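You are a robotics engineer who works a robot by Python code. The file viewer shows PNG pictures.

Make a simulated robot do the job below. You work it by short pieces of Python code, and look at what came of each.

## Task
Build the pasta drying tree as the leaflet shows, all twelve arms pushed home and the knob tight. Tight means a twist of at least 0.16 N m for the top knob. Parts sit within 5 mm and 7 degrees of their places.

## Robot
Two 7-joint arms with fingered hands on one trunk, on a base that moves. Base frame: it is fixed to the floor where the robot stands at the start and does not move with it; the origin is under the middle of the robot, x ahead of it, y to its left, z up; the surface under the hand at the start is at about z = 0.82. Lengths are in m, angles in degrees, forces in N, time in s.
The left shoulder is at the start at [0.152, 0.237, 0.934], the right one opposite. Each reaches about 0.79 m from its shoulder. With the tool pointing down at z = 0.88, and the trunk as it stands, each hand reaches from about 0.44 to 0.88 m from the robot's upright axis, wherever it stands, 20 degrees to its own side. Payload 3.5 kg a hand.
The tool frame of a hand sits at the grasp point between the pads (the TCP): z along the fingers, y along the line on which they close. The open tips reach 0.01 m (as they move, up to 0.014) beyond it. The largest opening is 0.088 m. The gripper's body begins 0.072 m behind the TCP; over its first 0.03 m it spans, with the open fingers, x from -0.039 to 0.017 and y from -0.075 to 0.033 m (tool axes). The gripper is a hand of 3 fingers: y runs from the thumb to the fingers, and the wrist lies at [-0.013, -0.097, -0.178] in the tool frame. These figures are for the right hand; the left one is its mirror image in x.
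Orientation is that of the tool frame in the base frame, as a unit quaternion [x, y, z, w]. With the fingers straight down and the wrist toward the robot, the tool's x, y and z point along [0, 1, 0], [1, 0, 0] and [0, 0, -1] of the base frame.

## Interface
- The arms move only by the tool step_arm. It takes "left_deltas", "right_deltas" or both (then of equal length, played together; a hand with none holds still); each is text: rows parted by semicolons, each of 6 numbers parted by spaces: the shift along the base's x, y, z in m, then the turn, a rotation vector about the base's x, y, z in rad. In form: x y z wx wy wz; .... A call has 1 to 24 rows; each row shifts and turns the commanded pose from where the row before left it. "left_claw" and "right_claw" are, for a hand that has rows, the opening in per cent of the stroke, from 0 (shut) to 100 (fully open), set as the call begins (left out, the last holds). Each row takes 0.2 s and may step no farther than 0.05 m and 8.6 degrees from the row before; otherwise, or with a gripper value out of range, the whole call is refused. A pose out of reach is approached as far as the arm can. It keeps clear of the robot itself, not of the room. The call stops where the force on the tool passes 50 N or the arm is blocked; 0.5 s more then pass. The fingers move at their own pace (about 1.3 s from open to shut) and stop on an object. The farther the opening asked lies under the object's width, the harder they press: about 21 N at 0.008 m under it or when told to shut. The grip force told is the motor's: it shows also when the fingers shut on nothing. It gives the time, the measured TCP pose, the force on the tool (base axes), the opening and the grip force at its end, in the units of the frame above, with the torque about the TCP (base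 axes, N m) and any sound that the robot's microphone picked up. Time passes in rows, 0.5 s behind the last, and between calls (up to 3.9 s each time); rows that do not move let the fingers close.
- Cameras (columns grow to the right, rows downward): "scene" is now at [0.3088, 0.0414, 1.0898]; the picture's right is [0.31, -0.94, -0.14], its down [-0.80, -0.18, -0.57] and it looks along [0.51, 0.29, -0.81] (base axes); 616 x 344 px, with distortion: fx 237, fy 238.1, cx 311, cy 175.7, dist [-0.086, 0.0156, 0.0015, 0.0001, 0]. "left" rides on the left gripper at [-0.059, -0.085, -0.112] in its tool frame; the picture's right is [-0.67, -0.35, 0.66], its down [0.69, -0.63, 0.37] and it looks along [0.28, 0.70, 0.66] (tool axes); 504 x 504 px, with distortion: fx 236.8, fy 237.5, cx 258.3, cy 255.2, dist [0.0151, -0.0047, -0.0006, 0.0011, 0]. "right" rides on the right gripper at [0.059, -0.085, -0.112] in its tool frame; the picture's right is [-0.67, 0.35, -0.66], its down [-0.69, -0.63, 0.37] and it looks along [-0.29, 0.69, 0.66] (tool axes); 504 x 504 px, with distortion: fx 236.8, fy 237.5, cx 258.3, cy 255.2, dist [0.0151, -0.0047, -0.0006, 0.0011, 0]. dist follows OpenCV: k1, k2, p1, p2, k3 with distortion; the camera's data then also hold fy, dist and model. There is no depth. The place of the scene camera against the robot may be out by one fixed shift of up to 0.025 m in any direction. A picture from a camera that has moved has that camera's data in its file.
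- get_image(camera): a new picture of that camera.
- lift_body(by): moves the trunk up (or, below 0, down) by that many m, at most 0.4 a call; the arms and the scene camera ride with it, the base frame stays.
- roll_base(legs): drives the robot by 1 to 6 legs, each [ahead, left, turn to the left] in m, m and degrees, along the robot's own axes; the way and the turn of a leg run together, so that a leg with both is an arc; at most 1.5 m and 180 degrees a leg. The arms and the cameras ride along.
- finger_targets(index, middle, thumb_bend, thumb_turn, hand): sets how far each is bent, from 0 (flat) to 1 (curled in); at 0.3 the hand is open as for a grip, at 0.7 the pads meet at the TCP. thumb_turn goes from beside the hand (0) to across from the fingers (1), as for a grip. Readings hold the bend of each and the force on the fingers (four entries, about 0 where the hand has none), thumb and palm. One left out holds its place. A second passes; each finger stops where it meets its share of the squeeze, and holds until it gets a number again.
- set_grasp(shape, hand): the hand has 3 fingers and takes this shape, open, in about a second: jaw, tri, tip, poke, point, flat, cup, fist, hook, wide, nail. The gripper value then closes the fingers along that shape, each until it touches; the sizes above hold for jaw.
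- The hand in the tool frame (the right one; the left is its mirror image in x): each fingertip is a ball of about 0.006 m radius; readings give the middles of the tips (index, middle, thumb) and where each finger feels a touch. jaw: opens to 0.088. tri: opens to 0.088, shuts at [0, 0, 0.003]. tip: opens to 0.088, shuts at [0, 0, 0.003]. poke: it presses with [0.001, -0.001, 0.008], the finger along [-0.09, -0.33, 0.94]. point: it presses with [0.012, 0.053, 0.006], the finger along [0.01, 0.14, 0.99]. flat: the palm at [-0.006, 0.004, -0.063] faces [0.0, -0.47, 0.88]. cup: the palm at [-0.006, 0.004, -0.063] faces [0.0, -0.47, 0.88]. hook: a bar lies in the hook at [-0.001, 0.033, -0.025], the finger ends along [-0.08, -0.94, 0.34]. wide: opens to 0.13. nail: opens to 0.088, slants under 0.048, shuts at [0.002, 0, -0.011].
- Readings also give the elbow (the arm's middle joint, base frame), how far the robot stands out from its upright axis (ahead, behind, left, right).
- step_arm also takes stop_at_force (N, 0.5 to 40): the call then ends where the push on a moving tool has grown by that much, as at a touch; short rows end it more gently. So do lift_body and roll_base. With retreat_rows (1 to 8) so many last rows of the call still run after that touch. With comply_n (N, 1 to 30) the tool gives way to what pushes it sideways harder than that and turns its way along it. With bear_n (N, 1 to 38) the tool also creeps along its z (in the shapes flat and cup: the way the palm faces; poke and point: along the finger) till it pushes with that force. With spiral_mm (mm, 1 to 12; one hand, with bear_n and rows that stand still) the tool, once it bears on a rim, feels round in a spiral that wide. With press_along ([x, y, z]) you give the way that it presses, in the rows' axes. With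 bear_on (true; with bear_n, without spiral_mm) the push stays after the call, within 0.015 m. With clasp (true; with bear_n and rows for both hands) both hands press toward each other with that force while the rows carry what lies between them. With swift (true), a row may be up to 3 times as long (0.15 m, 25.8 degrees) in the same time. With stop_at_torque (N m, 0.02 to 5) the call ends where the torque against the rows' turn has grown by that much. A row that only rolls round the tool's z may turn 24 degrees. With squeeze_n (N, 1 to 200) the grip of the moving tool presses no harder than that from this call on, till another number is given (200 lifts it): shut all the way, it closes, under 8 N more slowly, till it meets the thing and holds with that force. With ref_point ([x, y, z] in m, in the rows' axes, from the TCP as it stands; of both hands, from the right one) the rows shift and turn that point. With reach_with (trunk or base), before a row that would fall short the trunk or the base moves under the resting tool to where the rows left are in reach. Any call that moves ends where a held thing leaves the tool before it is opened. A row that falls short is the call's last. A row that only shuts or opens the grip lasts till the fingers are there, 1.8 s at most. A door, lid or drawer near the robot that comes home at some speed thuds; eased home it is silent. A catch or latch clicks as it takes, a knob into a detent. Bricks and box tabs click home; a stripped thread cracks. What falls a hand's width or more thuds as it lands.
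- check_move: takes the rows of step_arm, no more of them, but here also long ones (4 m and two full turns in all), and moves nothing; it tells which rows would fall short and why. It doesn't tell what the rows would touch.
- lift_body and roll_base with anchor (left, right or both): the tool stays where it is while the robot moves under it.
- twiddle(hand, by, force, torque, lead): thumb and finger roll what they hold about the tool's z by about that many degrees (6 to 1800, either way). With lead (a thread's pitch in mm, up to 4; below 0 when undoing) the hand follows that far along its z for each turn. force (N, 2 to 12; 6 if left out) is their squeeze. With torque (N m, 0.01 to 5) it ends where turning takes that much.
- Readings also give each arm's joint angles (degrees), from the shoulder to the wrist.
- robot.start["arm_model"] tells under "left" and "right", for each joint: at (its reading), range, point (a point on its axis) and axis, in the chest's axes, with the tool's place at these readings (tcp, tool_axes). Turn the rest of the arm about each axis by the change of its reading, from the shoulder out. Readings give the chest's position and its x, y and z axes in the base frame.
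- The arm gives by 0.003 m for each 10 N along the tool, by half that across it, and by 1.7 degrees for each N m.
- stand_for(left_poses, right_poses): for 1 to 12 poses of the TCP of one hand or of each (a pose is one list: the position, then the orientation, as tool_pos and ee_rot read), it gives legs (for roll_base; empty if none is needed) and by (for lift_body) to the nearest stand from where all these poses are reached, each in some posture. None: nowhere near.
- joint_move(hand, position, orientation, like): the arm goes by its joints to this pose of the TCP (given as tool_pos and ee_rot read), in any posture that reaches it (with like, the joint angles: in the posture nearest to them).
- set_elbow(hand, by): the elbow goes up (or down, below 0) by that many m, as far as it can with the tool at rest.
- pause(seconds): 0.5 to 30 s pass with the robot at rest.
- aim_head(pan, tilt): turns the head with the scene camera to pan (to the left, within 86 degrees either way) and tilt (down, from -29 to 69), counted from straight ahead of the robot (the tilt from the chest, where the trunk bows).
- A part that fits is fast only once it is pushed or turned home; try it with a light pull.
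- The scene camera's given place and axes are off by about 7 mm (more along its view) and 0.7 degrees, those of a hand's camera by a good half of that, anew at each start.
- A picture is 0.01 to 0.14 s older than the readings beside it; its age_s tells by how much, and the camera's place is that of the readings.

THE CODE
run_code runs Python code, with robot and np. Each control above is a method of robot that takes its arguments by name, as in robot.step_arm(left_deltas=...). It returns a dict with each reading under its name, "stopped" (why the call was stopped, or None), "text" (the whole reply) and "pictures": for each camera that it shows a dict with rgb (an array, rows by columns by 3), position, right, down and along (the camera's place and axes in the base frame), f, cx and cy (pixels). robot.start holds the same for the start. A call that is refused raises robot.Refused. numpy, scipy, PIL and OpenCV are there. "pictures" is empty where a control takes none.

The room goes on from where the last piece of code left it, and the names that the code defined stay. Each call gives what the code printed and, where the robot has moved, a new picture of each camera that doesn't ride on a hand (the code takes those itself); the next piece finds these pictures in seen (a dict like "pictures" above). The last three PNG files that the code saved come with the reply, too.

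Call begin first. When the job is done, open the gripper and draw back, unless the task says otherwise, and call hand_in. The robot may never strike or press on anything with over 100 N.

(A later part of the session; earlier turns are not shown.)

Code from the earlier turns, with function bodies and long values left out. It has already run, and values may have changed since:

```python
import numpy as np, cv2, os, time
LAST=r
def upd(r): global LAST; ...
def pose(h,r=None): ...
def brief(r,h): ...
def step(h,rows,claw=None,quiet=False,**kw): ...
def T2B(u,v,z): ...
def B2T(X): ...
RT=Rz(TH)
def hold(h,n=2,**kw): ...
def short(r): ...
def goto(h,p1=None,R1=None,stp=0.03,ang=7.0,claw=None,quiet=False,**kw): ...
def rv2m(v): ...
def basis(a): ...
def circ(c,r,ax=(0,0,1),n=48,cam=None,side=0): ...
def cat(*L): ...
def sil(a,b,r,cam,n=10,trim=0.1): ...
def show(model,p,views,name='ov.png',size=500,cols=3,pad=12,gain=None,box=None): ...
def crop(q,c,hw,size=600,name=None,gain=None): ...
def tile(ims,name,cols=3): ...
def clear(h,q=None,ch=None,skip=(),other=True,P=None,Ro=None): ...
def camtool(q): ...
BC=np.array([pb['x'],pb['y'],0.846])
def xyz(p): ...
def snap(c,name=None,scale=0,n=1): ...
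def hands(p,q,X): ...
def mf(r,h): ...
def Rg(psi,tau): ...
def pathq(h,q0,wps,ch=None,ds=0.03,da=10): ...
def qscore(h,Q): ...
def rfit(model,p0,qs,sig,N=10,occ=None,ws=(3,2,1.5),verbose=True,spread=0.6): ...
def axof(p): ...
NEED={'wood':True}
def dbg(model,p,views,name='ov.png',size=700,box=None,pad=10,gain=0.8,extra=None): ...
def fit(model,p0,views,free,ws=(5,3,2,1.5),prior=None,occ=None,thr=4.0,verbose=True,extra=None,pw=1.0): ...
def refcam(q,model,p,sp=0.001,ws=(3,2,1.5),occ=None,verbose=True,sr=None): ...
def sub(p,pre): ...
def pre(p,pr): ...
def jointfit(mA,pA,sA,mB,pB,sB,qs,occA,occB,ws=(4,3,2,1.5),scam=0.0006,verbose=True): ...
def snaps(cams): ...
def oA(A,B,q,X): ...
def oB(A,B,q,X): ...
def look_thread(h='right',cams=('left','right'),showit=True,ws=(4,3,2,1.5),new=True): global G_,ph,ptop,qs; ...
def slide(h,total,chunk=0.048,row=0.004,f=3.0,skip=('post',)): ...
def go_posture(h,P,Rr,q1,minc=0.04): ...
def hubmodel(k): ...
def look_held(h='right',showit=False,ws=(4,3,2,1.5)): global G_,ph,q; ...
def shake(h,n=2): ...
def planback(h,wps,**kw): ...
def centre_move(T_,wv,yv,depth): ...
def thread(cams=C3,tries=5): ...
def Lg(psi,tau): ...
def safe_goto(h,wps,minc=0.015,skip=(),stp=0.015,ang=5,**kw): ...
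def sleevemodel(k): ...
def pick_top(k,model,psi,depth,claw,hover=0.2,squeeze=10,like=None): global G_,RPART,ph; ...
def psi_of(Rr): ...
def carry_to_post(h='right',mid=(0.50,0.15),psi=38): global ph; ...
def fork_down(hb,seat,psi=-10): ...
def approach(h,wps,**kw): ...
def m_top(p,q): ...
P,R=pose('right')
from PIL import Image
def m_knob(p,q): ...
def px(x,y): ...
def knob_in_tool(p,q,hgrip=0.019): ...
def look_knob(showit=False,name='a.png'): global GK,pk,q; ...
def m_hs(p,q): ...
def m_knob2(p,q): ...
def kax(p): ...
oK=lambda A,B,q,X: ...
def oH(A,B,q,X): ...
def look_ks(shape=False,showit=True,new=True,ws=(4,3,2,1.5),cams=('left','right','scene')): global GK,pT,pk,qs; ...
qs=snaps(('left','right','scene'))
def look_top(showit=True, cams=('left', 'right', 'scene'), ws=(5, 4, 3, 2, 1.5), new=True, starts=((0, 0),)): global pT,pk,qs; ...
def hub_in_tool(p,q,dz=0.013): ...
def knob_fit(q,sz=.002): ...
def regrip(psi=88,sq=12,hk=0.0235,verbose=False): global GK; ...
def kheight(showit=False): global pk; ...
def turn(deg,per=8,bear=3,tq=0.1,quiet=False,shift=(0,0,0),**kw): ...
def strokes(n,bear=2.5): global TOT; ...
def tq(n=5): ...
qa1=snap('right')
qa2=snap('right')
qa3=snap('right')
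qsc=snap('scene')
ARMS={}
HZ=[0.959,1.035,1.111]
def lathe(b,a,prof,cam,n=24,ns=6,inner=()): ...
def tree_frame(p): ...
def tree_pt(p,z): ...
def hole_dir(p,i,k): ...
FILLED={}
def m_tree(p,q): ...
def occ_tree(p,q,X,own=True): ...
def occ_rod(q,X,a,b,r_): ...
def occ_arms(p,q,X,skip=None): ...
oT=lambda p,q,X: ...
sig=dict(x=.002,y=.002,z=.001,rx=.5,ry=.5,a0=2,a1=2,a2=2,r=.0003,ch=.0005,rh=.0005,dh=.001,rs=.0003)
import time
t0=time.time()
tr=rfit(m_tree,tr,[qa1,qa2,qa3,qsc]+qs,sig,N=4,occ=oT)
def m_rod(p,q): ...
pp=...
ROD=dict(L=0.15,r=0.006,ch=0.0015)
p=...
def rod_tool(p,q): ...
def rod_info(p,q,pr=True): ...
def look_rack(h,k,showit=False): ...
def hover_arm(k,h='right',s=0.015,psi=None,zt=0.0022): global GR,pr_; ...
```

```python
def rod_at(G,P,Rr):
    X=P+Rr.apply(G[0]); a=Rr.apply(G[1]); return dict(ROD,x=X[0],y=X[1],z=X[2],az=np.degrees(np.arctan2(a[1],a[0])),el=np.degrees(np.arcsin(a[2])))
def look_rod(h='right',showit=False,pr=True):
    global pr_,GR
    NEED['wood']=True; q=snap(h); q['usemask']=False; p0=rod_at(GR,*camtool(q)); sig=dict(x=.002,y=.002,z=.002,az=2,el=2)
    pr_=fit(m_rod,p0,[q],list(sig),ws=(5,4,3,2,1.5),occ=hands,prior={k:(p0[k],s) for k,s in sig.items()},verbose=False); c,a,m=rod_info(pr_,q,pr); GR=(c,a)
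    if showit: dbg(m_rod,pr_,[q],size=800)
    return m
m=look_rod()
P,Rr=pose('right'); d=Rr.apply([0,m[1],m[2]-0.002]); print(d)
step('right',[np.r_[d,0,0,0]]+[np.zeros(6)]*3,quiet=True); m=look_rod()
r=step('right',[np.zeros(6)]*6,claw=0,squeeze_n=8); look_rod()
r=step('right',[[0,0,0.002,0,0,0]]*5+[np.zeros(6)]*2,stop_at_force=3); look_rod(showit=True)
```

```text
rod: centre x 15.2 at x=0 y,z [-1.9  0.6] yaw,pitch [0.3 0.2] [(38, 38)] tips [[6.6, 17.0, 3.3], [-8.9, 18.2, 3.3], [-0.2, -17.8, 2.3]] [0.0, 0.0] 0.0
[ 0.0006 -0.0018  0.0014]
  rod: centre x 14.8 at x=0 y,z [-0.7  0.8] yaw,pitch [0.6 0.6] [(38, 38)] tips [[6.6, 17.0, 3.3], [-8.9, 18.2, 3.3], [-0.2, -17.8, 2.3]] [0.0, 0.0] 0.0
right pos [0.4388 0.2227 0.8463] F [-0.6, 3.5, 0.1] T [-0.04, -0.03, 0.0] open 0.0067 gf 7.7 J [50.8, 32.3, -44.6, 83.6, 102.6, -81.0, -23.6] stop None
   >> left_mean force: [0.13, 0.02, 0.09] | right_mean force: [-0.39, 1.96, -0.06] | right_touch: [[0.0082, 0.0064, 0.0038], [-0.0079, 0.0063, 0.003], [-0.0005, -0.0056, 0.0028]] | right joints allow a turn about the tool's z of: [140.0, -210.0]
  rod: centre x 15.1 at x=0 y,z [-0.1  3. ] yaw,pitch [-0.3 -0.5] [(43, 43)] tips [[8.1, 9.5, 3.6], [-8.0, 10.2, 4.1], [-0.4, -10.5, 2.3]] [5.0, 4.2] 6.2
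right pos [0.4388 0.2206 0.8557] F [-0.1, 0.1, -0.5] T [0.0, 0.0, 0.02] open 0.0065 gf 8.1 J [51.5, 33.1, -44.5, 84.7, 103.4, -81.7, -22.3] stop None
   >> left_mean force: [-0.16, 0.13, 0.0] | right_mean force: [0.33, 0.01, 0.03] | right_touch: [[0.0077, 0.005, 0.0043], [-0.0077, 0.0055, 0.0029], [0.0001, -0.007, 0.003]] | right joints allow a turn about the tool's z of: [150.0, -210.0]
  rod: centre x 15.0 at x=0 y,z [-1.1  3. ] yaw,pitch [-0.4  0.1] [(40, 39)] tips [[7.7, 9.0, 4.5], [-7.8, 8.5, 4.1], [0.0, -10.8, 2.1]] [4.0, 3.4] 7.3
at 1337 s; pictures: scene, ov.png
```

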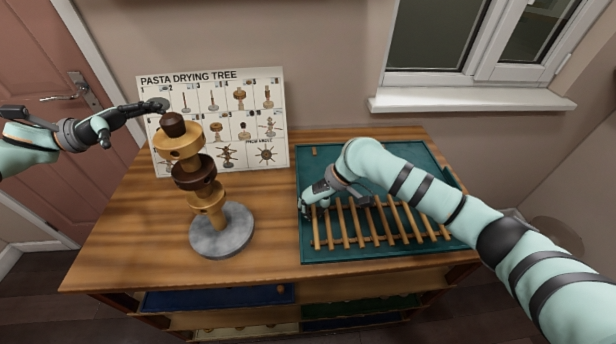

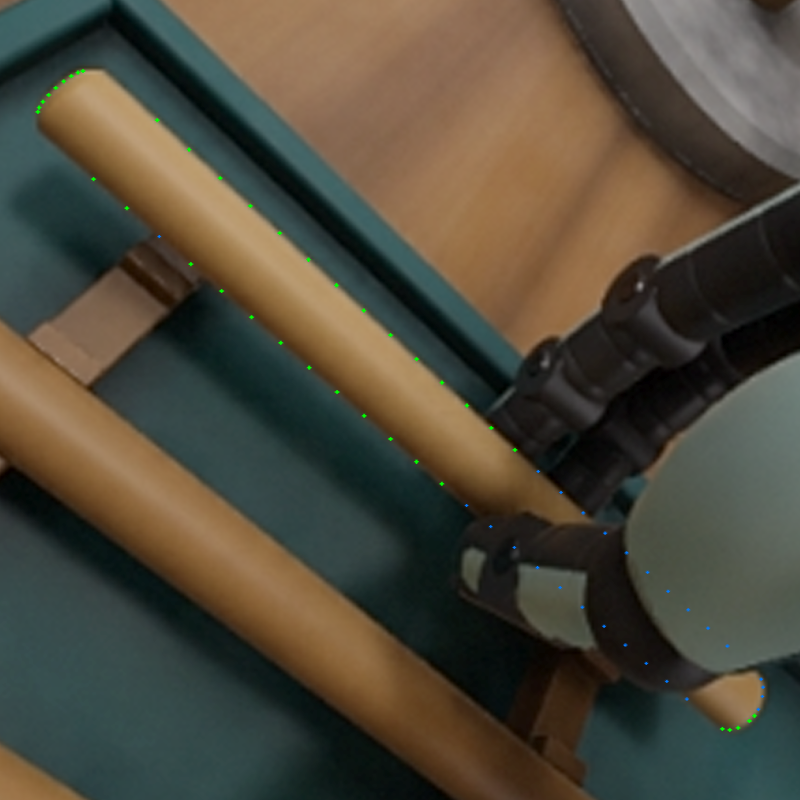

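```python
r=step('right',[np.zeros(6)]*5,claw=0,squeeze_n=21,quiet=True); look_rod(); print(r['right_touch'],r['right_opening'])
for i in range(2):
    step('right',([[0,0,0.01,0,0,0],[0,0,-0.01,0,0,0]]*3+[np.zeros(6)]*3),quiet=True); r=upd(robot.pause(seconds=5)); look_rod(); print(r['right_touch'],r['right_opening'])
# plan poses
def ins_pose(i,k,sgn,gap,G=None,p=None):
    # sgn=+1: the rod's end at tool +x goes in; gap = distance of the tip from the hub's rim
    p=p or tr; G=G or GR; d=hole_dir(p,i,k); ax=tree_frame(p)[:,2]; tip=tree_pt(p,HZ[i])+d*(0.04+gap)
    a=G[1]*sgn; Rr=R.align_vectors([-d,-ax],[a,[0,0,1]],weights=[np.inf,1])[0]
    return tip-Rr.apply(G[0]+a*ROD['L']/2),Rr
for k in range(4): print(k,B2T(hole_dir(tr,0,k)).round(2))
P1,R1=ins_pose(0,3,1,0.03); P2_,_=ins_pose(0,3,1,-0.025)
Q=pathq('right',LAST['right_joint angles'],[pose('right'),(pose('right')[0]+[0,0,0.11],pose('right')[1]),(P1,R1),(P2_,R1)]); print(round(qscore('right',Q)),Q[-1].round(),min(clear('right',qq,skip=('rack','table')) for qq in Q),B2T(P1))
Hl=tree_pt(tr,HZ[0])
for psi in (-30,-20,-10,20,30):
    Rl=Lg(psi,90); z=Rl.apply([0,0,1]); print(psi,end=' ')
    Q=pathq('left',LAST['left_joint angles'],[pose('left'),(Hl-z*0.11,Rl),(Hl-z*0.003,Rl)])
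    print(None if Q is None else (round(qscore('left',Q)),Q[-1].round().astype(int).tolist(),min(clear('left',qq,skip=('h1','stack','post')) for qq in Q)))
```

```text
rod: centre x 15.6 at x=0 y,z [-1.3  2.9] yaw,pitch [-0.2  0.1] [(42, 42)] tips [[9.3, 8.7, 4.5], [-10.6, 8.2, 2.5], [1.0, -9.8, 2.4]] [11.8, 9.7] 21.4
[[0.0083, 0.0052, 0.003], [-0.0093, 0.0046, 0.0024], [0.0015, -0.0063, 0.0033]] 0.0046
  rod: centre x 16.6 at x=0 y,z [-1.7  5.2] yaw,pitch [-1.6 -0.4] [(30, 15)] tips [[9.9, 5.8, 2.6], [-7.2, 7.4, 2.4], [0.9, -11.2, 2.0]] [13.4, 8.3] 21.6
[[0.0088, 0.003, 0.0032], [-0.008, 0.0048, 0.0024], [0.0011, -0.0083, 0.0018]] 0.0041
  rod: centre x 15.6 at x=0 y,z [-3.2  5. ] yaw,pitch [-0.2  0.1] [(21, 9)] tips [[8.3, 10.1, 4.4], [-6.1, 8.5, 4.8], [4.0, -9.1, 1.5]] [13.6, 8.5] 22.0
[[0.0084, 0.007, 0.0038], [-0.0048, 0.0043, 0.0028], [0.0028, -0.0061, 0.0017]] 0.0041
0 [1.   0.06 0.  ]
1 [-0.06  1.    0.  ]
2 [-1.   -0.06 -0.  ]
3 [ 0.06 -1.   -0.  ]
38 [  75.   17.  -61.   94.   72. -116.  116.] (0.033, 'handleL') [0.4931 0.139  0.963 ]
-30 (-4, [51, 58, -69, 70, -17, 75, 128], (0.049, 'h2'))
-20 (30, [46, 63, -67, 81, -5, 59, 127], (0.049, 'h2'))
-10 (30, [40, 66, -62, 90, 8, 45, 122], (0.049, 'h2'))
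20 (3, [6, 46, -23, 112, 68, 0, 64], (0.049, 'h2'))
30 (15, [10, 53, -35, 117, 116, 26, 6], (0.049, 'h2'))
at 1352 s; pictures: scene
```

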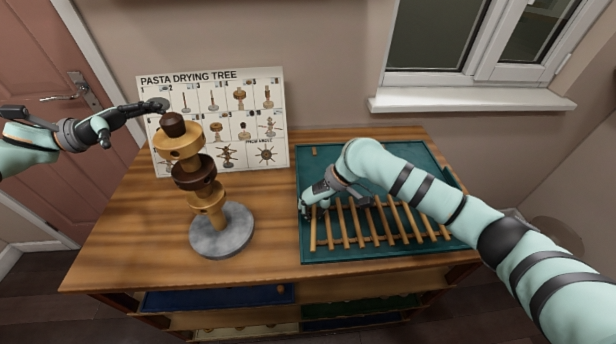

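```python
r=step('right',[np.zeros(6)]*4,claw=0,squeeze_n=9,quiet=True)
q=snap('right'); q['usemask']=False; G0=(np.array([0.015,-0.001,0.003]),np.array([1.,0,0])); p0=rod_at(G0,*camtool(q))
pr_=rfit(m_rod,p0,[q],dict(x=.002,y=.002,z=.002,az=4,el=4),occ=hands,N=15,ws=(6,4,3,2),spread=1.0); c,a,m=rod_info(pr_,q); GR=(c,a); dbg(m_rod,pr_,[q],size=800); print(r['right_touch'])
```

```text
{'x': 0.4238, 'y': 0.2132, 'z': 0.8517, 'az': -159.7867, 'el': 0.8367}
   n,inl [(39, 38)] med [0.03]
  rod: centre x 15.3 at x=0 y,z [-0.6  3.2] yaw,pitch [-2.3 -0.8] [(39, 38)] tips [[7.4, 8.9, 4.7], [-6.5, 8.7, 3.7], [0.0, -10.1, 2.1]] [5.9, 5.1] 10.9
[[0.0069, 0.0051, 0.0046], [-0.0067, 0.0055, 0.0035], [0.0007, -0.0059, 0.0039]]
at 1353 s; pictures: scene, ov.png
```

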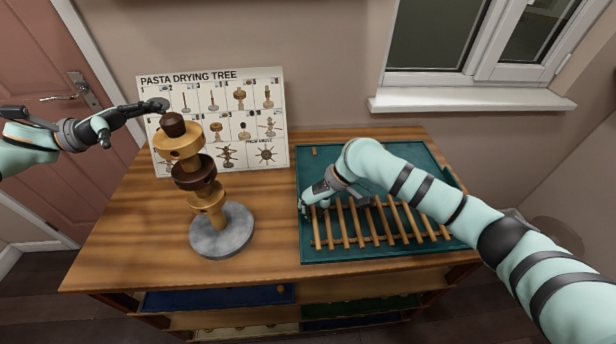

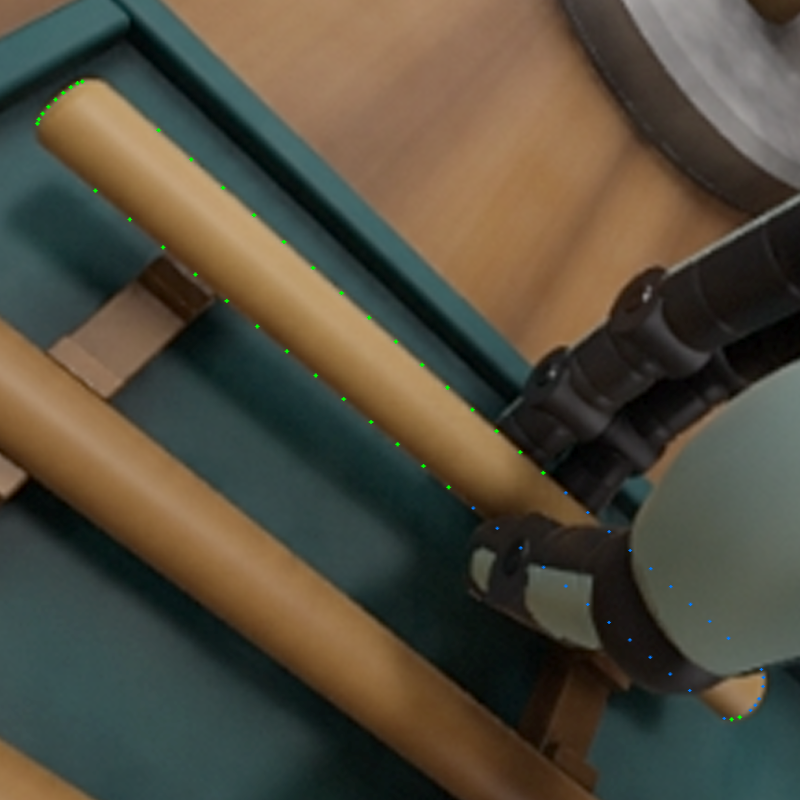

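```python
def look_rod(h='right',showit=False,pr=True,q=None):
    global pr_,GR
    NEED['wood']=True
    if q is None: q=snap(h)
    q['usemask']=False; p0=rod_at(GR,*camtool(q)); sig=dict(x=.002,y=.002,z=.002,az=2,el=2)
    oc=lambda p,q,X: hands(p,q,X)|occ_tree(tr,q,X,False)
    p=fit(m_rod,p0,[q],list(sig),ws=(5,4,3,2,1.5),occ=oc,prior={k:(p0[k],s) for k,s in sig.items()},verbose=False)
    if p['_q'][0][1]<0.8*p['_q'][0][0] or p['_q'][0][0]<28: p=rfit(m_rod,p0,[q],dict(x=.0015,y=.0015,z=.0015,az=3,el=3),occ=oc,N=12,ws=(6,4,3,2),spread=1.0,verbose=False)
    pr_=p; c,a,m=rod_info(pr_,q,pr); GR=(c,a)
    if showit: dbg(m_rod,pr_,[q],size=800)
    return m
step('right',([[0,0,0.01,0,0,0],[0,0,-0.01,0,0,0]]*3+[np.zeros(6)]*3),quiet=True); r=upd(robot.pause(seconds=4)); look_rod()
P,Rr=pose('right'); P1,R1=ins_pose(0,3,1,0.03)
ok=safe_goto('right',[(P+[0,0,0.11],Rr),(P1,R1)],minc=0.02,skip=('rack','table'),stp=0.02); hold('right',2); look_rod()
upd(robot.aim_head(pan=15,tilt=38))
P1,R1=ins_pose(0,3,1,0.012); goto('right',P1,R1,stp=0.006,quiet=True,stop_at_force=2); hold('right',3); look_rod()
qs=snaps(('left','right','scene')); hm=tree_pt(tr,HZ[0])+hole_dir(tr,0,3)*0.04
tile([crop(q,hm,hw,600,gain=0.8) for q,hw in zip(qs,(100,120,50))],'a.png')
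```

```text
rod: centre x 15.7 at x=0 y,z [-0.2  3.3] yaw,pitch [-0.1 -1.8] [(36, 35)] tips [[7.7, 9.5, 4.3], [-6.5, 8.8, 2.7], [2.1, -9.3, 1.5]] [5.5, 5.0] 10.4
path 37 (0.031, 'handleL') [72, 25, -61, 102, 74, -117, 115]
  rod: centre x 14.4 at x=0 y,z [-0.4  3.5] yaw,pitch [-1.5 -0.8] [(35, 34)] tips [[8.2, 9.4, 4.2], [-6.5, 9.1, 4.2], [0.4, -10.3, 2.6]] [4.8, 5.5] 10.3
  rod: centre x 14.3 at x=0 y,z [-0.6  3.1] yaw,pitch [-1.4 -0.6] [(40, 38)] tips [[8.2, 9.4, 4.2], [-6.5, 9.1, 4.2], [0.4, -10.3, 2.6]] [4.9, 5.5] 10.3
at 1369 s; pictures: scene, a.png
```

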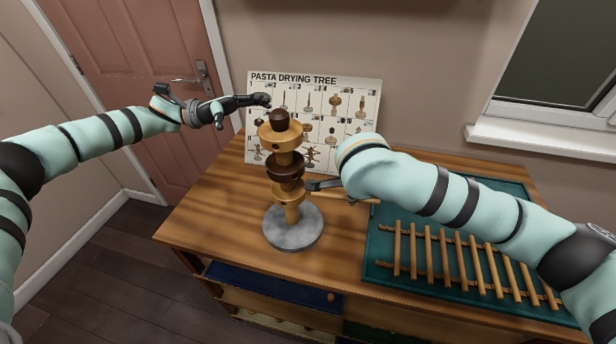

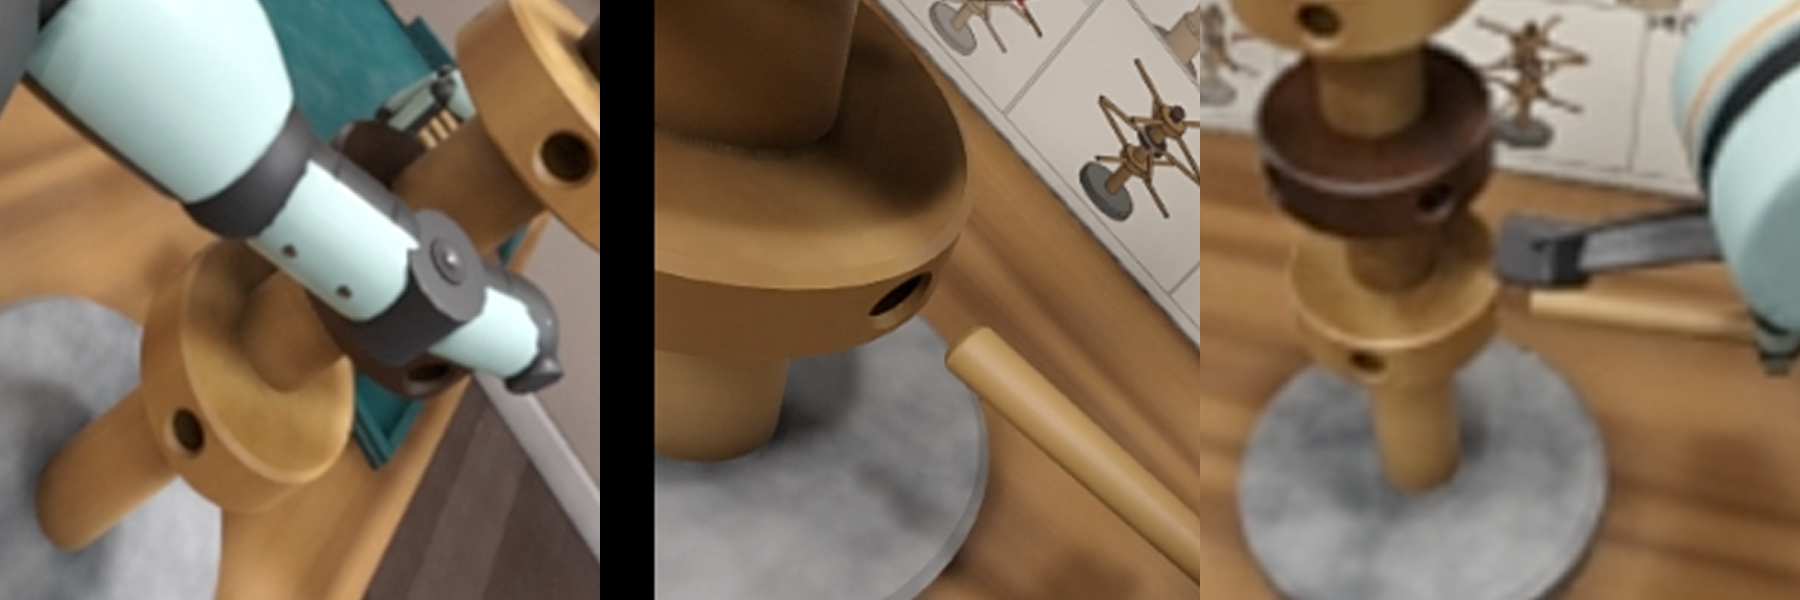

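```python
def rod_ends(p): a=axof(p); return xyz(p)-a*p['L']/2,xyz(p)+a*p['L']/2
oRod=lambda A,B,q,X: hands(A,q,X)|occ_tree(B,q,X,False)|occ_arms(B,q,X)|(np.linalg.norm((X-tree_pt(B,1.0))[:,:2],axis=1)<0.041)
oTr=lambda A,B,q,X: oT(B,q,X)|occ_rod(q,X,*rod_ends(A),0.0075)
def look_ins(i,k,sgn,h='right',cams=('right','scene','left'),showit=False,new=True,ws=(4,3,2,1.5),pr=True,stree=1.0):
    global pr_,GR,tr,qs
    if new: qs=snaps(cams)
    qh=[q for q in qs if q['cam']==h][0]; look_rod(h,pr=False,q=qh); NEED['wood']=False
    sA=dict(x=.002,y=.002,z=.002,az=1.5,el=1.5); sB=dict(x=.002*stree,y=.002*stree,z=(0,.0005),rx=0.7*stree,ry=0.7*stree,a0=1,a1=1,a2=1)
    pr_,tr,pj,mm=jointfit(m_rod,pr_,sA,m_tree,tr,sB,qs,oRod,oTr,ws=ws,verbose=False)
    t=np.array([pj['cam%d%s'%(qh['i'],c)] for c in 'xyz']); P,Rr=camtool(qh); a=Rr.inv().apply(axof(pr_)); GR=(Rr.inv().apply(xyz(pr_)-P-t),a*np.sign(a[0]))
    aw=Rr.apply(GR[1])*sgn; tip=xyz(pr_)+aw*ROD['L']/2; d=hole_dir(tr,i,k); up=tree_frame(tr)[:,2]; sd=np.cross(up,d); e=tip-tree_pt(tr,HZ[i])
    out=dict(gap=e@d-0.04,side=e@sd,up=e@up,yaw=np.degrees(-aw@sd),pitch=np.degrees(-aw@up),tip=tip,aw=aw,d=d,sd=sd,upv=up,q=pj['_q'])
    if pr: print(' ',pj['_q'],'gap,side,up mm',np.round([out['gap']*1000,out['side']*1000,out['up']*1000],1),'yaw,pitch',round(out['yaw'],1),round(out['pitch'],1),'| tree',(RT.inv().apply(tree_pt(tr,HZ[i])-np.r_[BC[:2],HZ[i]])*1000).round(1),np.round([tr['rx'],tr['ry'],tr['a%d'%i]],1),'| grip',(GR[0]*1000).round(1),np.degrees(GR[1][1:]).round(1))
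    if showit: hm=tree_pt(tr,HZ[i])+d*0.04; dbg(mm,pj,qs,size=600,box=[hm+d*0.06,hm-d*0.06,hm+up*0.04,hm-up*0.04,hm+sd*0.04,hm-sd*0.04])
    return out
t0=time.time(); o=look_ins(0,3,1,showit=True,new=False); print(time.time()-t0)
```

```text
[(113, 92), (76, 70), (161, 132)] gap,side,up mm [12.2  1.4  0.2] yaw,pitch -0.1 0.4 | tree [-0.5 -0.5  0.1] [ 0.2 -0.2 22. ] | grip [14.4 -0.8  3.2] [-1.3 -0.4]
2.302233934402466
at 1369 s; pictures: ov.png
```

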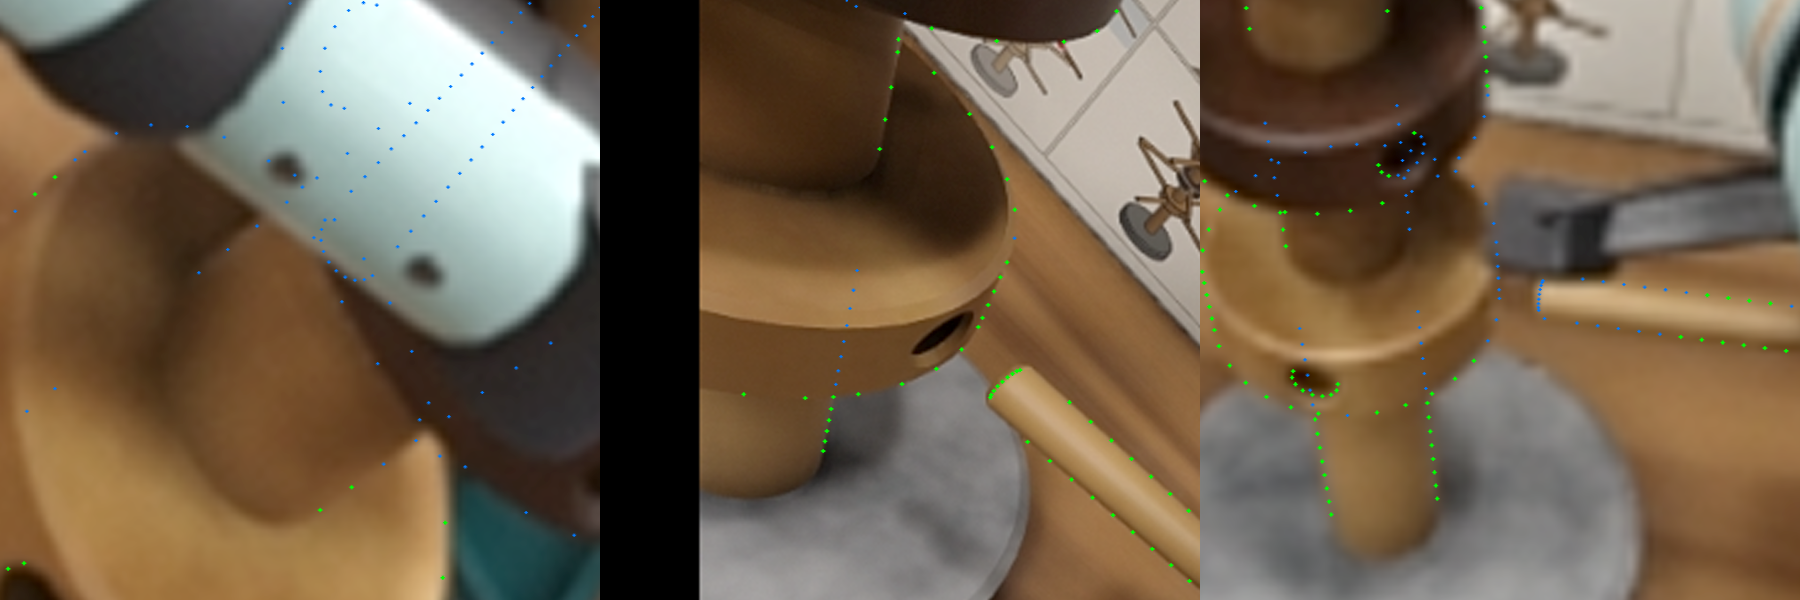

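```python
def align(o,gap,h='right',f=2.0,rot=True):
    dp=-o['side']*o['sd']-o['up']*o['upv']; P,Rr=pose(h); rv=np.cross(o['aw'],-o['d'])
    if not rot or np.linalg.norm(rv)<np.radians(0.7): rv=np.zeros(3)
    dp=dp+np.cross(rv,P-o['tip']); adv=-(o['gap']-gap)*o['d']; n=int(np.ceil(np.linalg.norm(adv)/0.004)); rows=[np.r_[dp,rv]]
    if n and np.linalg.norm(adv)>0.001: rows+=[np.r_[adv/n,0,0,0]]*n
    r=step(h,rows+[np.zeros(6)]*3,quiet=True,stop_at_force=f)
    if r['stopped'] or short(r): brief(r,h)
    return r
def sounds(r): return [l for l in r['text'].split('\n') if any(w in l.lower() for w in ('sound','click','thud','crack','heard','microphone'))]
def feed(o,dist,f,h='right',row=0.002):
    n=int(np.ceil(dist/row)); P0=pose(h)[0]; r=step(h,[np.r_[-o['d']*dist/n,0,0,0]]*n+[np.zeros(6)]*2,quiet=True,stop_at_force=f); F=mf(r,h)
    print('  fed',round((P0-pose(h)[0])@o['d']*1000,1),'F ax,side,up',np.round([F@o['d'],F@o['sd'],F@o['upv']],1),'stopped' if r['stopped'] else '','short' if short(r) else '',sounds(r)); return r
align(o,0.003); o=look_ins(0,3,1)
if max(abs(o['side']),abs(o['up']))>0.0007: align(o,0.003,rot=False); o=look_ins(0,3,1)
for j in range(5):
    r=feed(o,0.005,2.5); o=look_ins(0,3,1,showit=True)
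    if r['stopped']: break
```

```text
[(78, 72), (153, 121), (113, 93)] gap,side,up mm [ 2.8 -1.2 -0. ] yaw,pitch 0.1 0.3 | tree [-0.6 -0.7  0.1] [ 0.2 -0.2 22. ] | grip [14.4 -0.7  3.4] [-1.3 -0.5]
  [(81, 75), (154, 126), (114, 94)] gap,side,up mm [2.7 0.2 0.3] yaw,pitch -0.1 0.4 | tree [-0.6 -0.4  0.4] [ 0.1 -0.1 22. ] | grip [14.4 -0.8  3.3] [-1.3 -0.4]
  fed 5.1 F ax,side,up [ 0.4  0.7 -0.5]   []
  [(77, 57), (156, 131), (114, 88)] gap,side,up mm [-0.4 -0.2 -1.8] yaw,pitch 0.8 -1.7 | tree [-0.7  3.3  0.3] [-1.5 -0.8 21.7] | grip [15.9 -1.1  2.9] [-1.9 -0.7]
  fed 2.9 F ax,side,up [ 0.4 -0.1 -0.1] stopped  []
  [(73, 55), (156, 129), (116, 85)] gap,side,up mm [-0.7  0.5 -2.6] yaw,pitch -0.4 -1.5 | tree [-1.2  6.   0.5] [-2.4 -1.3 21.8] | grip [15.8 -1.3  2.4] [-0.7  0.5]
at 1374 s; pictures: scene, ov.png
```

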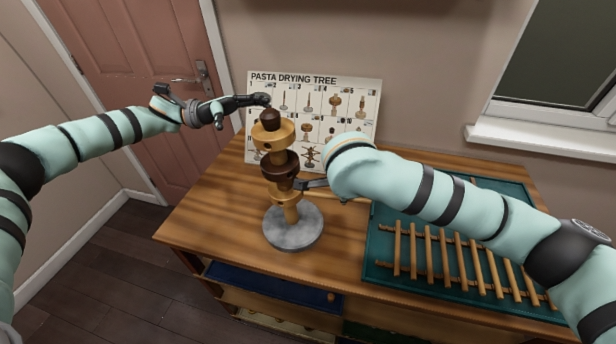

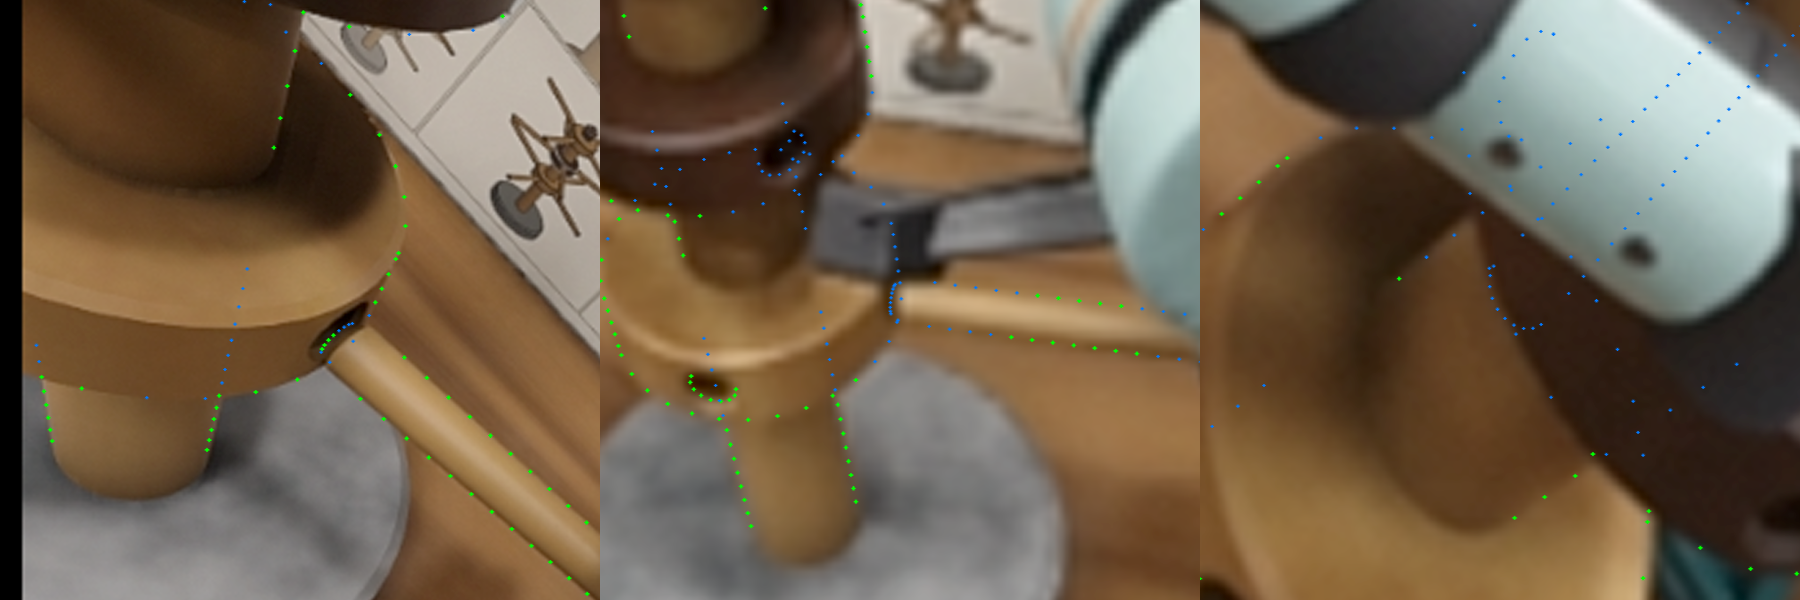

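```python
d_=o['d']; step('right',[np.r_[d_*0.002,0,0,0]]*8+[np.zeros(6)]*2,quiet=True)
tr.update(x=0.3595,y=0.4370,rx=0.1,ry=-0.1,z=0); GR=(np.array([0.0144,-0.0008,0.0033]),GR[1]); o=look_ins(0,3,1)
def look_tree(cams=('left','right','scene'),showit=False,ws=(4,3,2,1.5),rod=None,new=True):
    global tr,qs
    NEED['wood']=False
    if new: qs=snaps(cams)
    p=dict(tr); prior=dict(x=(tr['x'],.003),y=(tr['y'],.003),z=(0,.0005),rx=(tr['rx'],1),ry=(tr['ry'],1),a0=(tr['a0'],1.5),a1=(tr['a1'],1.5),a2=(tr['a2'],1.5))
    for i,q in enumerate(qs):
        q['i']=i
        for c in 'xyz': p['cam%d%s'%(i,c)]=0.; prior['cam%d%s'%(i,c)]=(0,0.0006*(0.6 if q.get('anch') else 1.5))
    def mm(p,q):
        X,T,v=m_tree(p,q); return X-np.array([p['cam%d%s'%(q['i'],c)] for c in 'xyz']),T,v
    oc=oT if rod is None else (lambda p,q,X: oT(p,q,X)|occ_rod(q,X,*rod_ends(rod),0.0075))
    p=fit(mm,p,qs,list(prior),ws=ws,prior=prior,occ=oc,verbose=False)
    tr={k:v for k,v in p.items() if not k.startswith('cam')}
    for q in qs: q['toff']=np.array([p['cam%d%s'%(q['i'],c)] for c in 'xyz'])
    print('  tree',p['_q'],'foot',(RT.inv().apply(tree_pt(tr,0.846)-np.r_[BC[:2],0.846])*1000).round(1),'top',(RT.inv().apply(tree_pt(tr,1.124)-np.r_[BC[:2],1.124])*1000).round(1),'yaws',np.round([tr['a0'],tr['a1'],tr['a2']],1))
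    if showit: dbg(mm,p,qs,size=600)
def in_tool(X,h):
    q=[q for q in qs if q['cam']==h][0]; P,Rr=camtool(q); return Rr.inv().apply(X-P-q['toff'])
def hold_hub(h,i,Rl,sq=14,xo=0.002):
    # the hand is wide open, about 0.1 m short of the hub
    zl=Rl.apply([0,0,1]); Hc=tree_pt(tr,HZ[i]); g=np.array([xo if h=='left' else -xo,0,-0.001])
    r=goto(h,Hc-Rl.apply(g)-zl*0.05,Rl,stp=0.015,stop_at_force=2.5,quiet=True,claw=88); hold(h,2)
    if r['bad']: return False
    look_tree(); c=in_tool(tree_pt(tr,HZ[i]),h); d=pose(h)[1].apply(c-g); lat=d-zl*(d@zl)
    r=step(h,[np.r_[lat,0,0,0]]+[np.r_[(d-lat)/7,0,0,0]]*7+[np.zeros(6)]*3,stop_at_force=2.5,quiet=True)
    if r['stopped'] or short(r): brief(r,h); return False
    step(h,[np.zeros(6)]*3,claw=72,quiet=True); look_tree(); c=in_tool(tree_pt(tr,HZ[i]),h); d=pose(h)[1].apply(c-g); print('  hub in tool',(c*1000).round(1))
    if np.linalg.norm(d)>0.006: return False
    if np.linalg.norm(d)>0.0012: step(h,[np.r_[d,0,0,0]]+[np.zeros(6)]*3,quiet=True)
    step(h,[np.zeros(6)]*8,claw=0,squeeze_n=7,quiet=True); r=step(h,[np.zeros(6)]*4,claw=0,squeeze_n=sq,quiet=True); look_tree(); print('  held',(in_tool(tree_pt(tr,HZ[i]),h)*1000).round(1),mf(r,h),r[h+'_finger forces']); return True
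print(hold_hub('left',2,Lg(-25,90))); o=look_ins(0,3,1,showit=True)
```

```text
[(67, 61), (159, 126), (114, 91)] gap,side,up mm [11.3  0.8 -0.5] yaw,pitch -0.7 0.2 | tree [-0.7  0.3  0.1] [-0.1 -0.3 22. ] | grip [14.3 -0.3  3.8] [-0.6 -0.3]
  tree [(108, 89), (33, 28), (138, 125)] foot [-0.1  0.2  0.1] top [-1.4  0.8  0.1] yaws [21.8 67.3 24. ]
  tree [(53, 40), (36, 31), (128, 120)] foot [-0.6 -0.1  0.1] top [-1.3  1.   0.1] yaws [21.5 67.5 23.7]
  hub in tool [ 0.6 -1.2 -1.2]
  tree [(52, 42), (41, 34), (125, 111)] foot [-0.6 -0.4  0. ] top [-2.6 -1.5  0. ] yaws [21.1 66.7 23.7]
  held [ 1.6 -0.7  1.1] [-0.18  0.67  0.6 ] [9.0, 8.2, 0.0, 0.0, 16.9, 0.1]
True
  [(75, 70), (147, 116), (53, 40)] gap,side,up mm [10.4  0.3  1.1] yaw,pitch 1.6 0.1 | tree [-1.4 -0.8  0.1] [ 0.4 -0.3 21. ] | grip [14.  -0.6  3.4] [-1.9 -0.9]
at 1388 s; pictures: scene, ov.png
```

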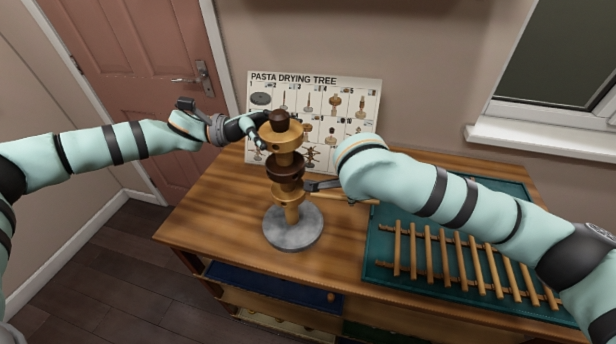

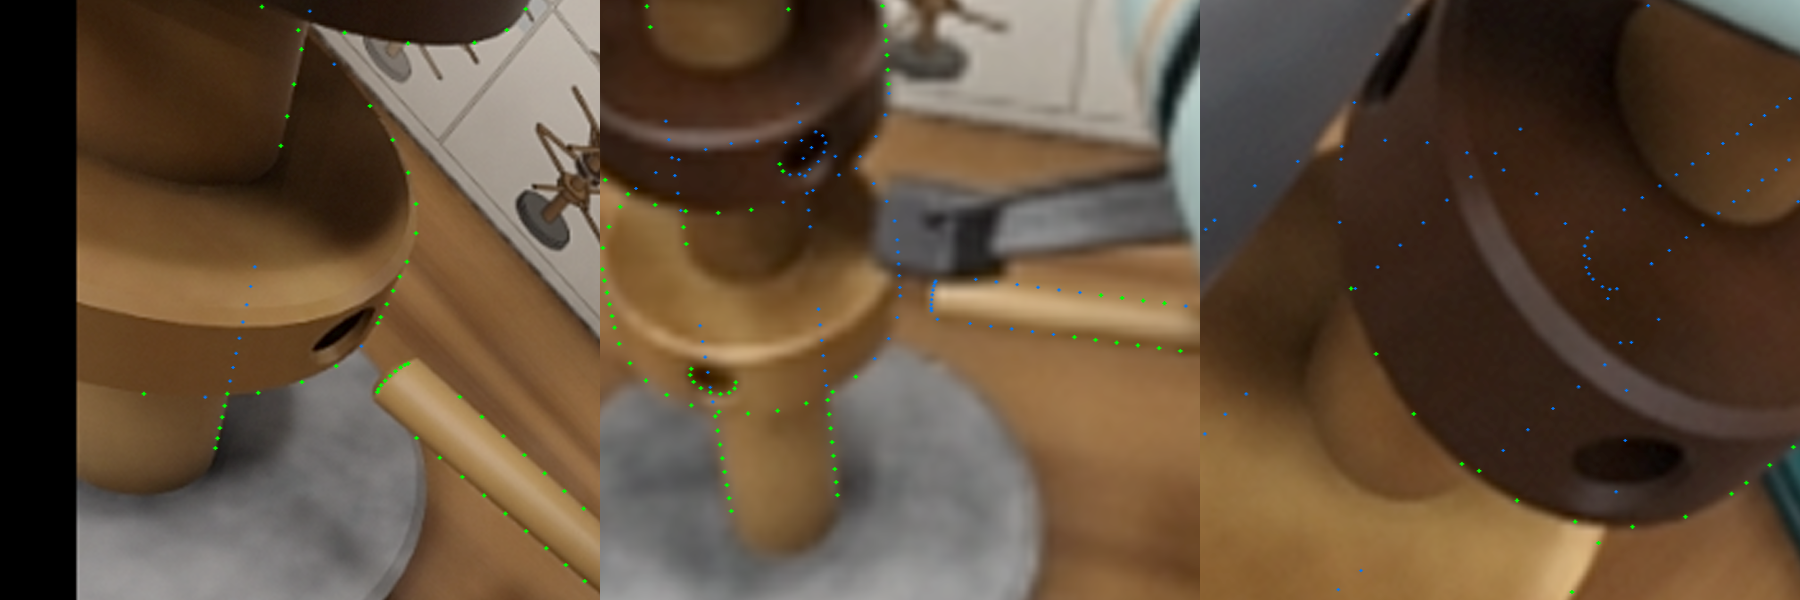

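```python
align(o,0.003); o=look_ins(0,3,1)
for j in range(3):
    if max(abs(o['side']),abs(o['up']))<0.0006: break
    align(o,0.003,rot=False); o=look_ins(0,3,1)
XG=GR[0][0]
for j in range(4):
    r=feed(o,0.005,4); o=look_ins(0,3,1,showit=True); print('   leftF',mf(r,'left'))
    if r['stopped']: break
```

```text
[(80, 75), (143, 120), (53, 40)] gap,side,up mm [3.1 1.3 0.4] yaw,pitch 0.4 -0.6 | tree [-1.6 -0.6  0.1] [ 0.3 -0.4 20.7] | grip [14.1 -0.6  3.4] [-1.8 -1.5]
  [(79, 70), (143, 110), (52, 44)] gap,side,up mm [ 3.5 -1.1  0.8] yaw,pitch 0.8 -1.0 | tree [-1.6 -0.5  0.1] [ 0.3 -0.4 20.5] | grip [14.  -0.8  3.3] [-2.  -1.8]
  [(74, 69), (145, 112), (53, 42)] gap,side,up mm [ 3.8 -0.3 -0.1] yaw,pitch 1.2 -1.2 | tree [-1.6 -0.5  0.1] [ 0.3 -0.4 20.2] | grip [13.9 -0.7  3.4] [-2.2 -2. ]
  fed 3.8 F ax,side,up [ 2.6 -0.3 -0. ]   []
  [(79, 70), (140, 119), (52, 40)] gap,side,up mm [ 0.8  0.2 -0.1] yaw,pitch 1.1 -1.6 | tree [-1.6 -0.1  0.1] [ 0.3 -0.4 20.2] | grip [13.5 -0.5  3.4] [-2.1 -2.5]
   leftF [-0.46  0.77  0.49]
  fed 6.0 F ax,side,up [ 2.6  0.3 -0. ]   []
  [(84, 60), (144, 113), (52, 43)] gap,side,up mm [-2.4  1.9 -2. ] yaw,pitch -0.7 1.9 | tree [-1.7 -0.2  0.2] [ 0.4 -0.3 20.3] | grip [10.1 -0.8  1.8] [-0.3  0.8]
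   leftF [-0.41  1.07  0.49]
  fed 6.5 F ax,side,up [ 2.3  0.1 -0. ]   []
  [(81, 58), (146, 110), (53, 43)] gap,side,up mm [-5.4  1.8 -2.2] yaw,pitch -1.8 2.2 | tree [-1.7 -0.1  0.4] [ 0.4 -0.3 20.4] | grip [ 7.5 -1.9  1.6] [0.6 1.1]
   leftF [0.17 1.01 0.55]
  fed 3.8 F ax,side,up [ 2.2  0.7 -0.2]   []
  [(90, 77), (142, 112), (52, 39)] gap,side,up mm [ -8.7   2.3 -10.3] yaw,pitch -2.8 5.2 | tree [-1.7 -0.4 -0. ] [ 0.5 -0.3 20.5] | grip [ 6.5 -3.6  5.7] [1.6 4.1]
   leftF [0.07 1.03 0.9 ]
at 1396 s; pictures: scene, ov.png
```

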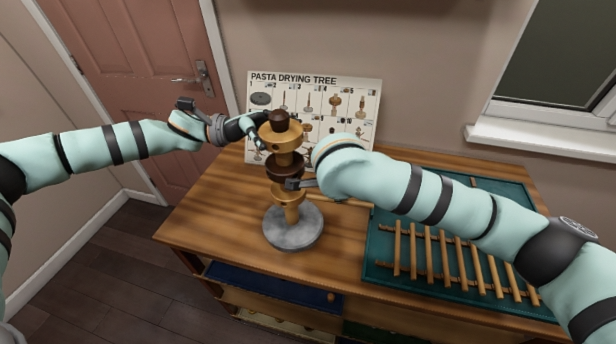

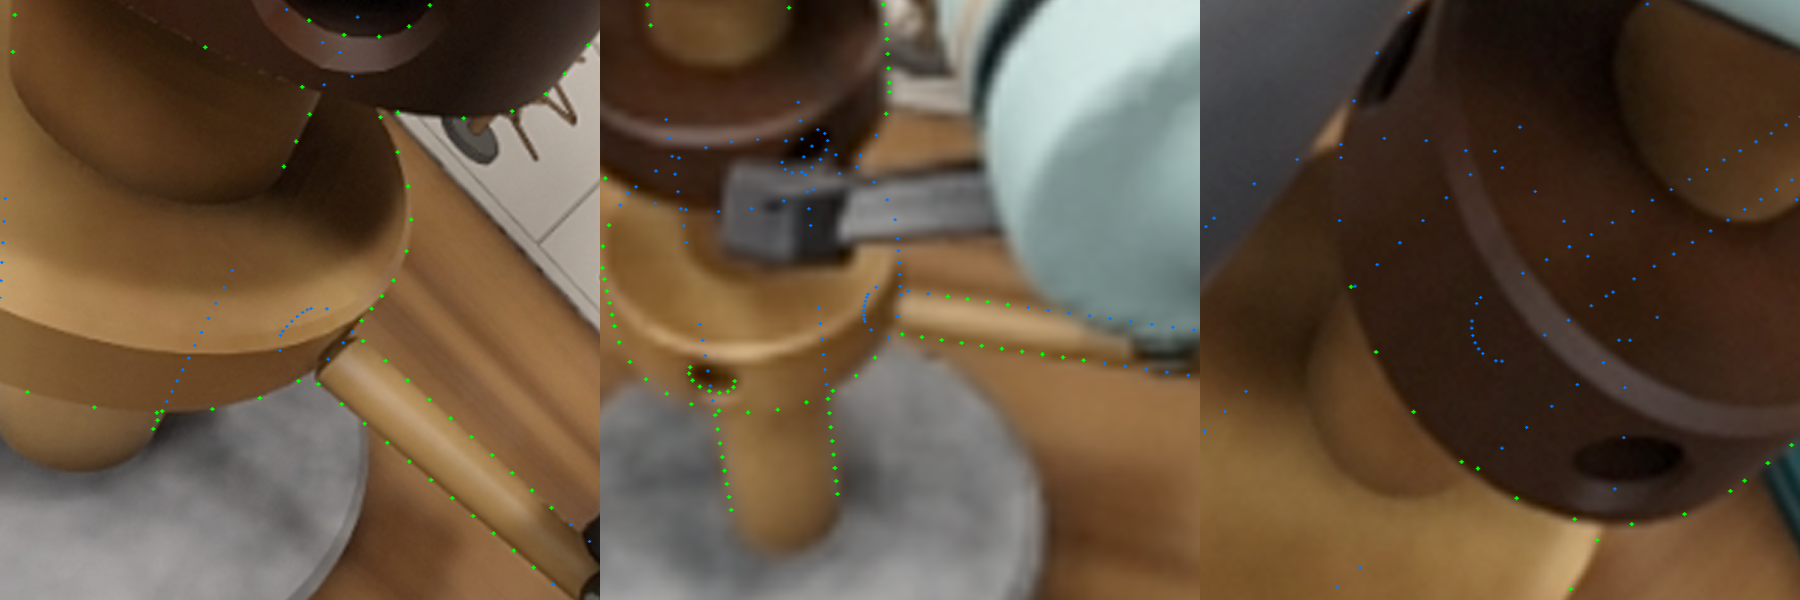

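```python
print(LAST['right_fingertips'],LAST['right_touch'],LAST['right_finger forces'],LAST['right_opening'])
Image.fromarray(qs[0]['rgb']).resize((1260,1260),Image.LANCZOS).save('a.png')
crop(qs[0],hm,45,900,'b.png',gain=0.7); None
```

```text
[[0.0066, 0.0046, 0.002], [-0.0082, 0.0072, 0.0029], [0.0005, -0.0064, 0.0014]] [[0.0082, 0.0034, 0.0075], [-0.0045, 0.0055, 0.0095], [-0.0022, -0.0062, 0.0071]] [3.6, 3.4, 0.1, 0.1, 6.9, 0.0] 0.0038
at 1396 s; pictures: a.png, b.png
```

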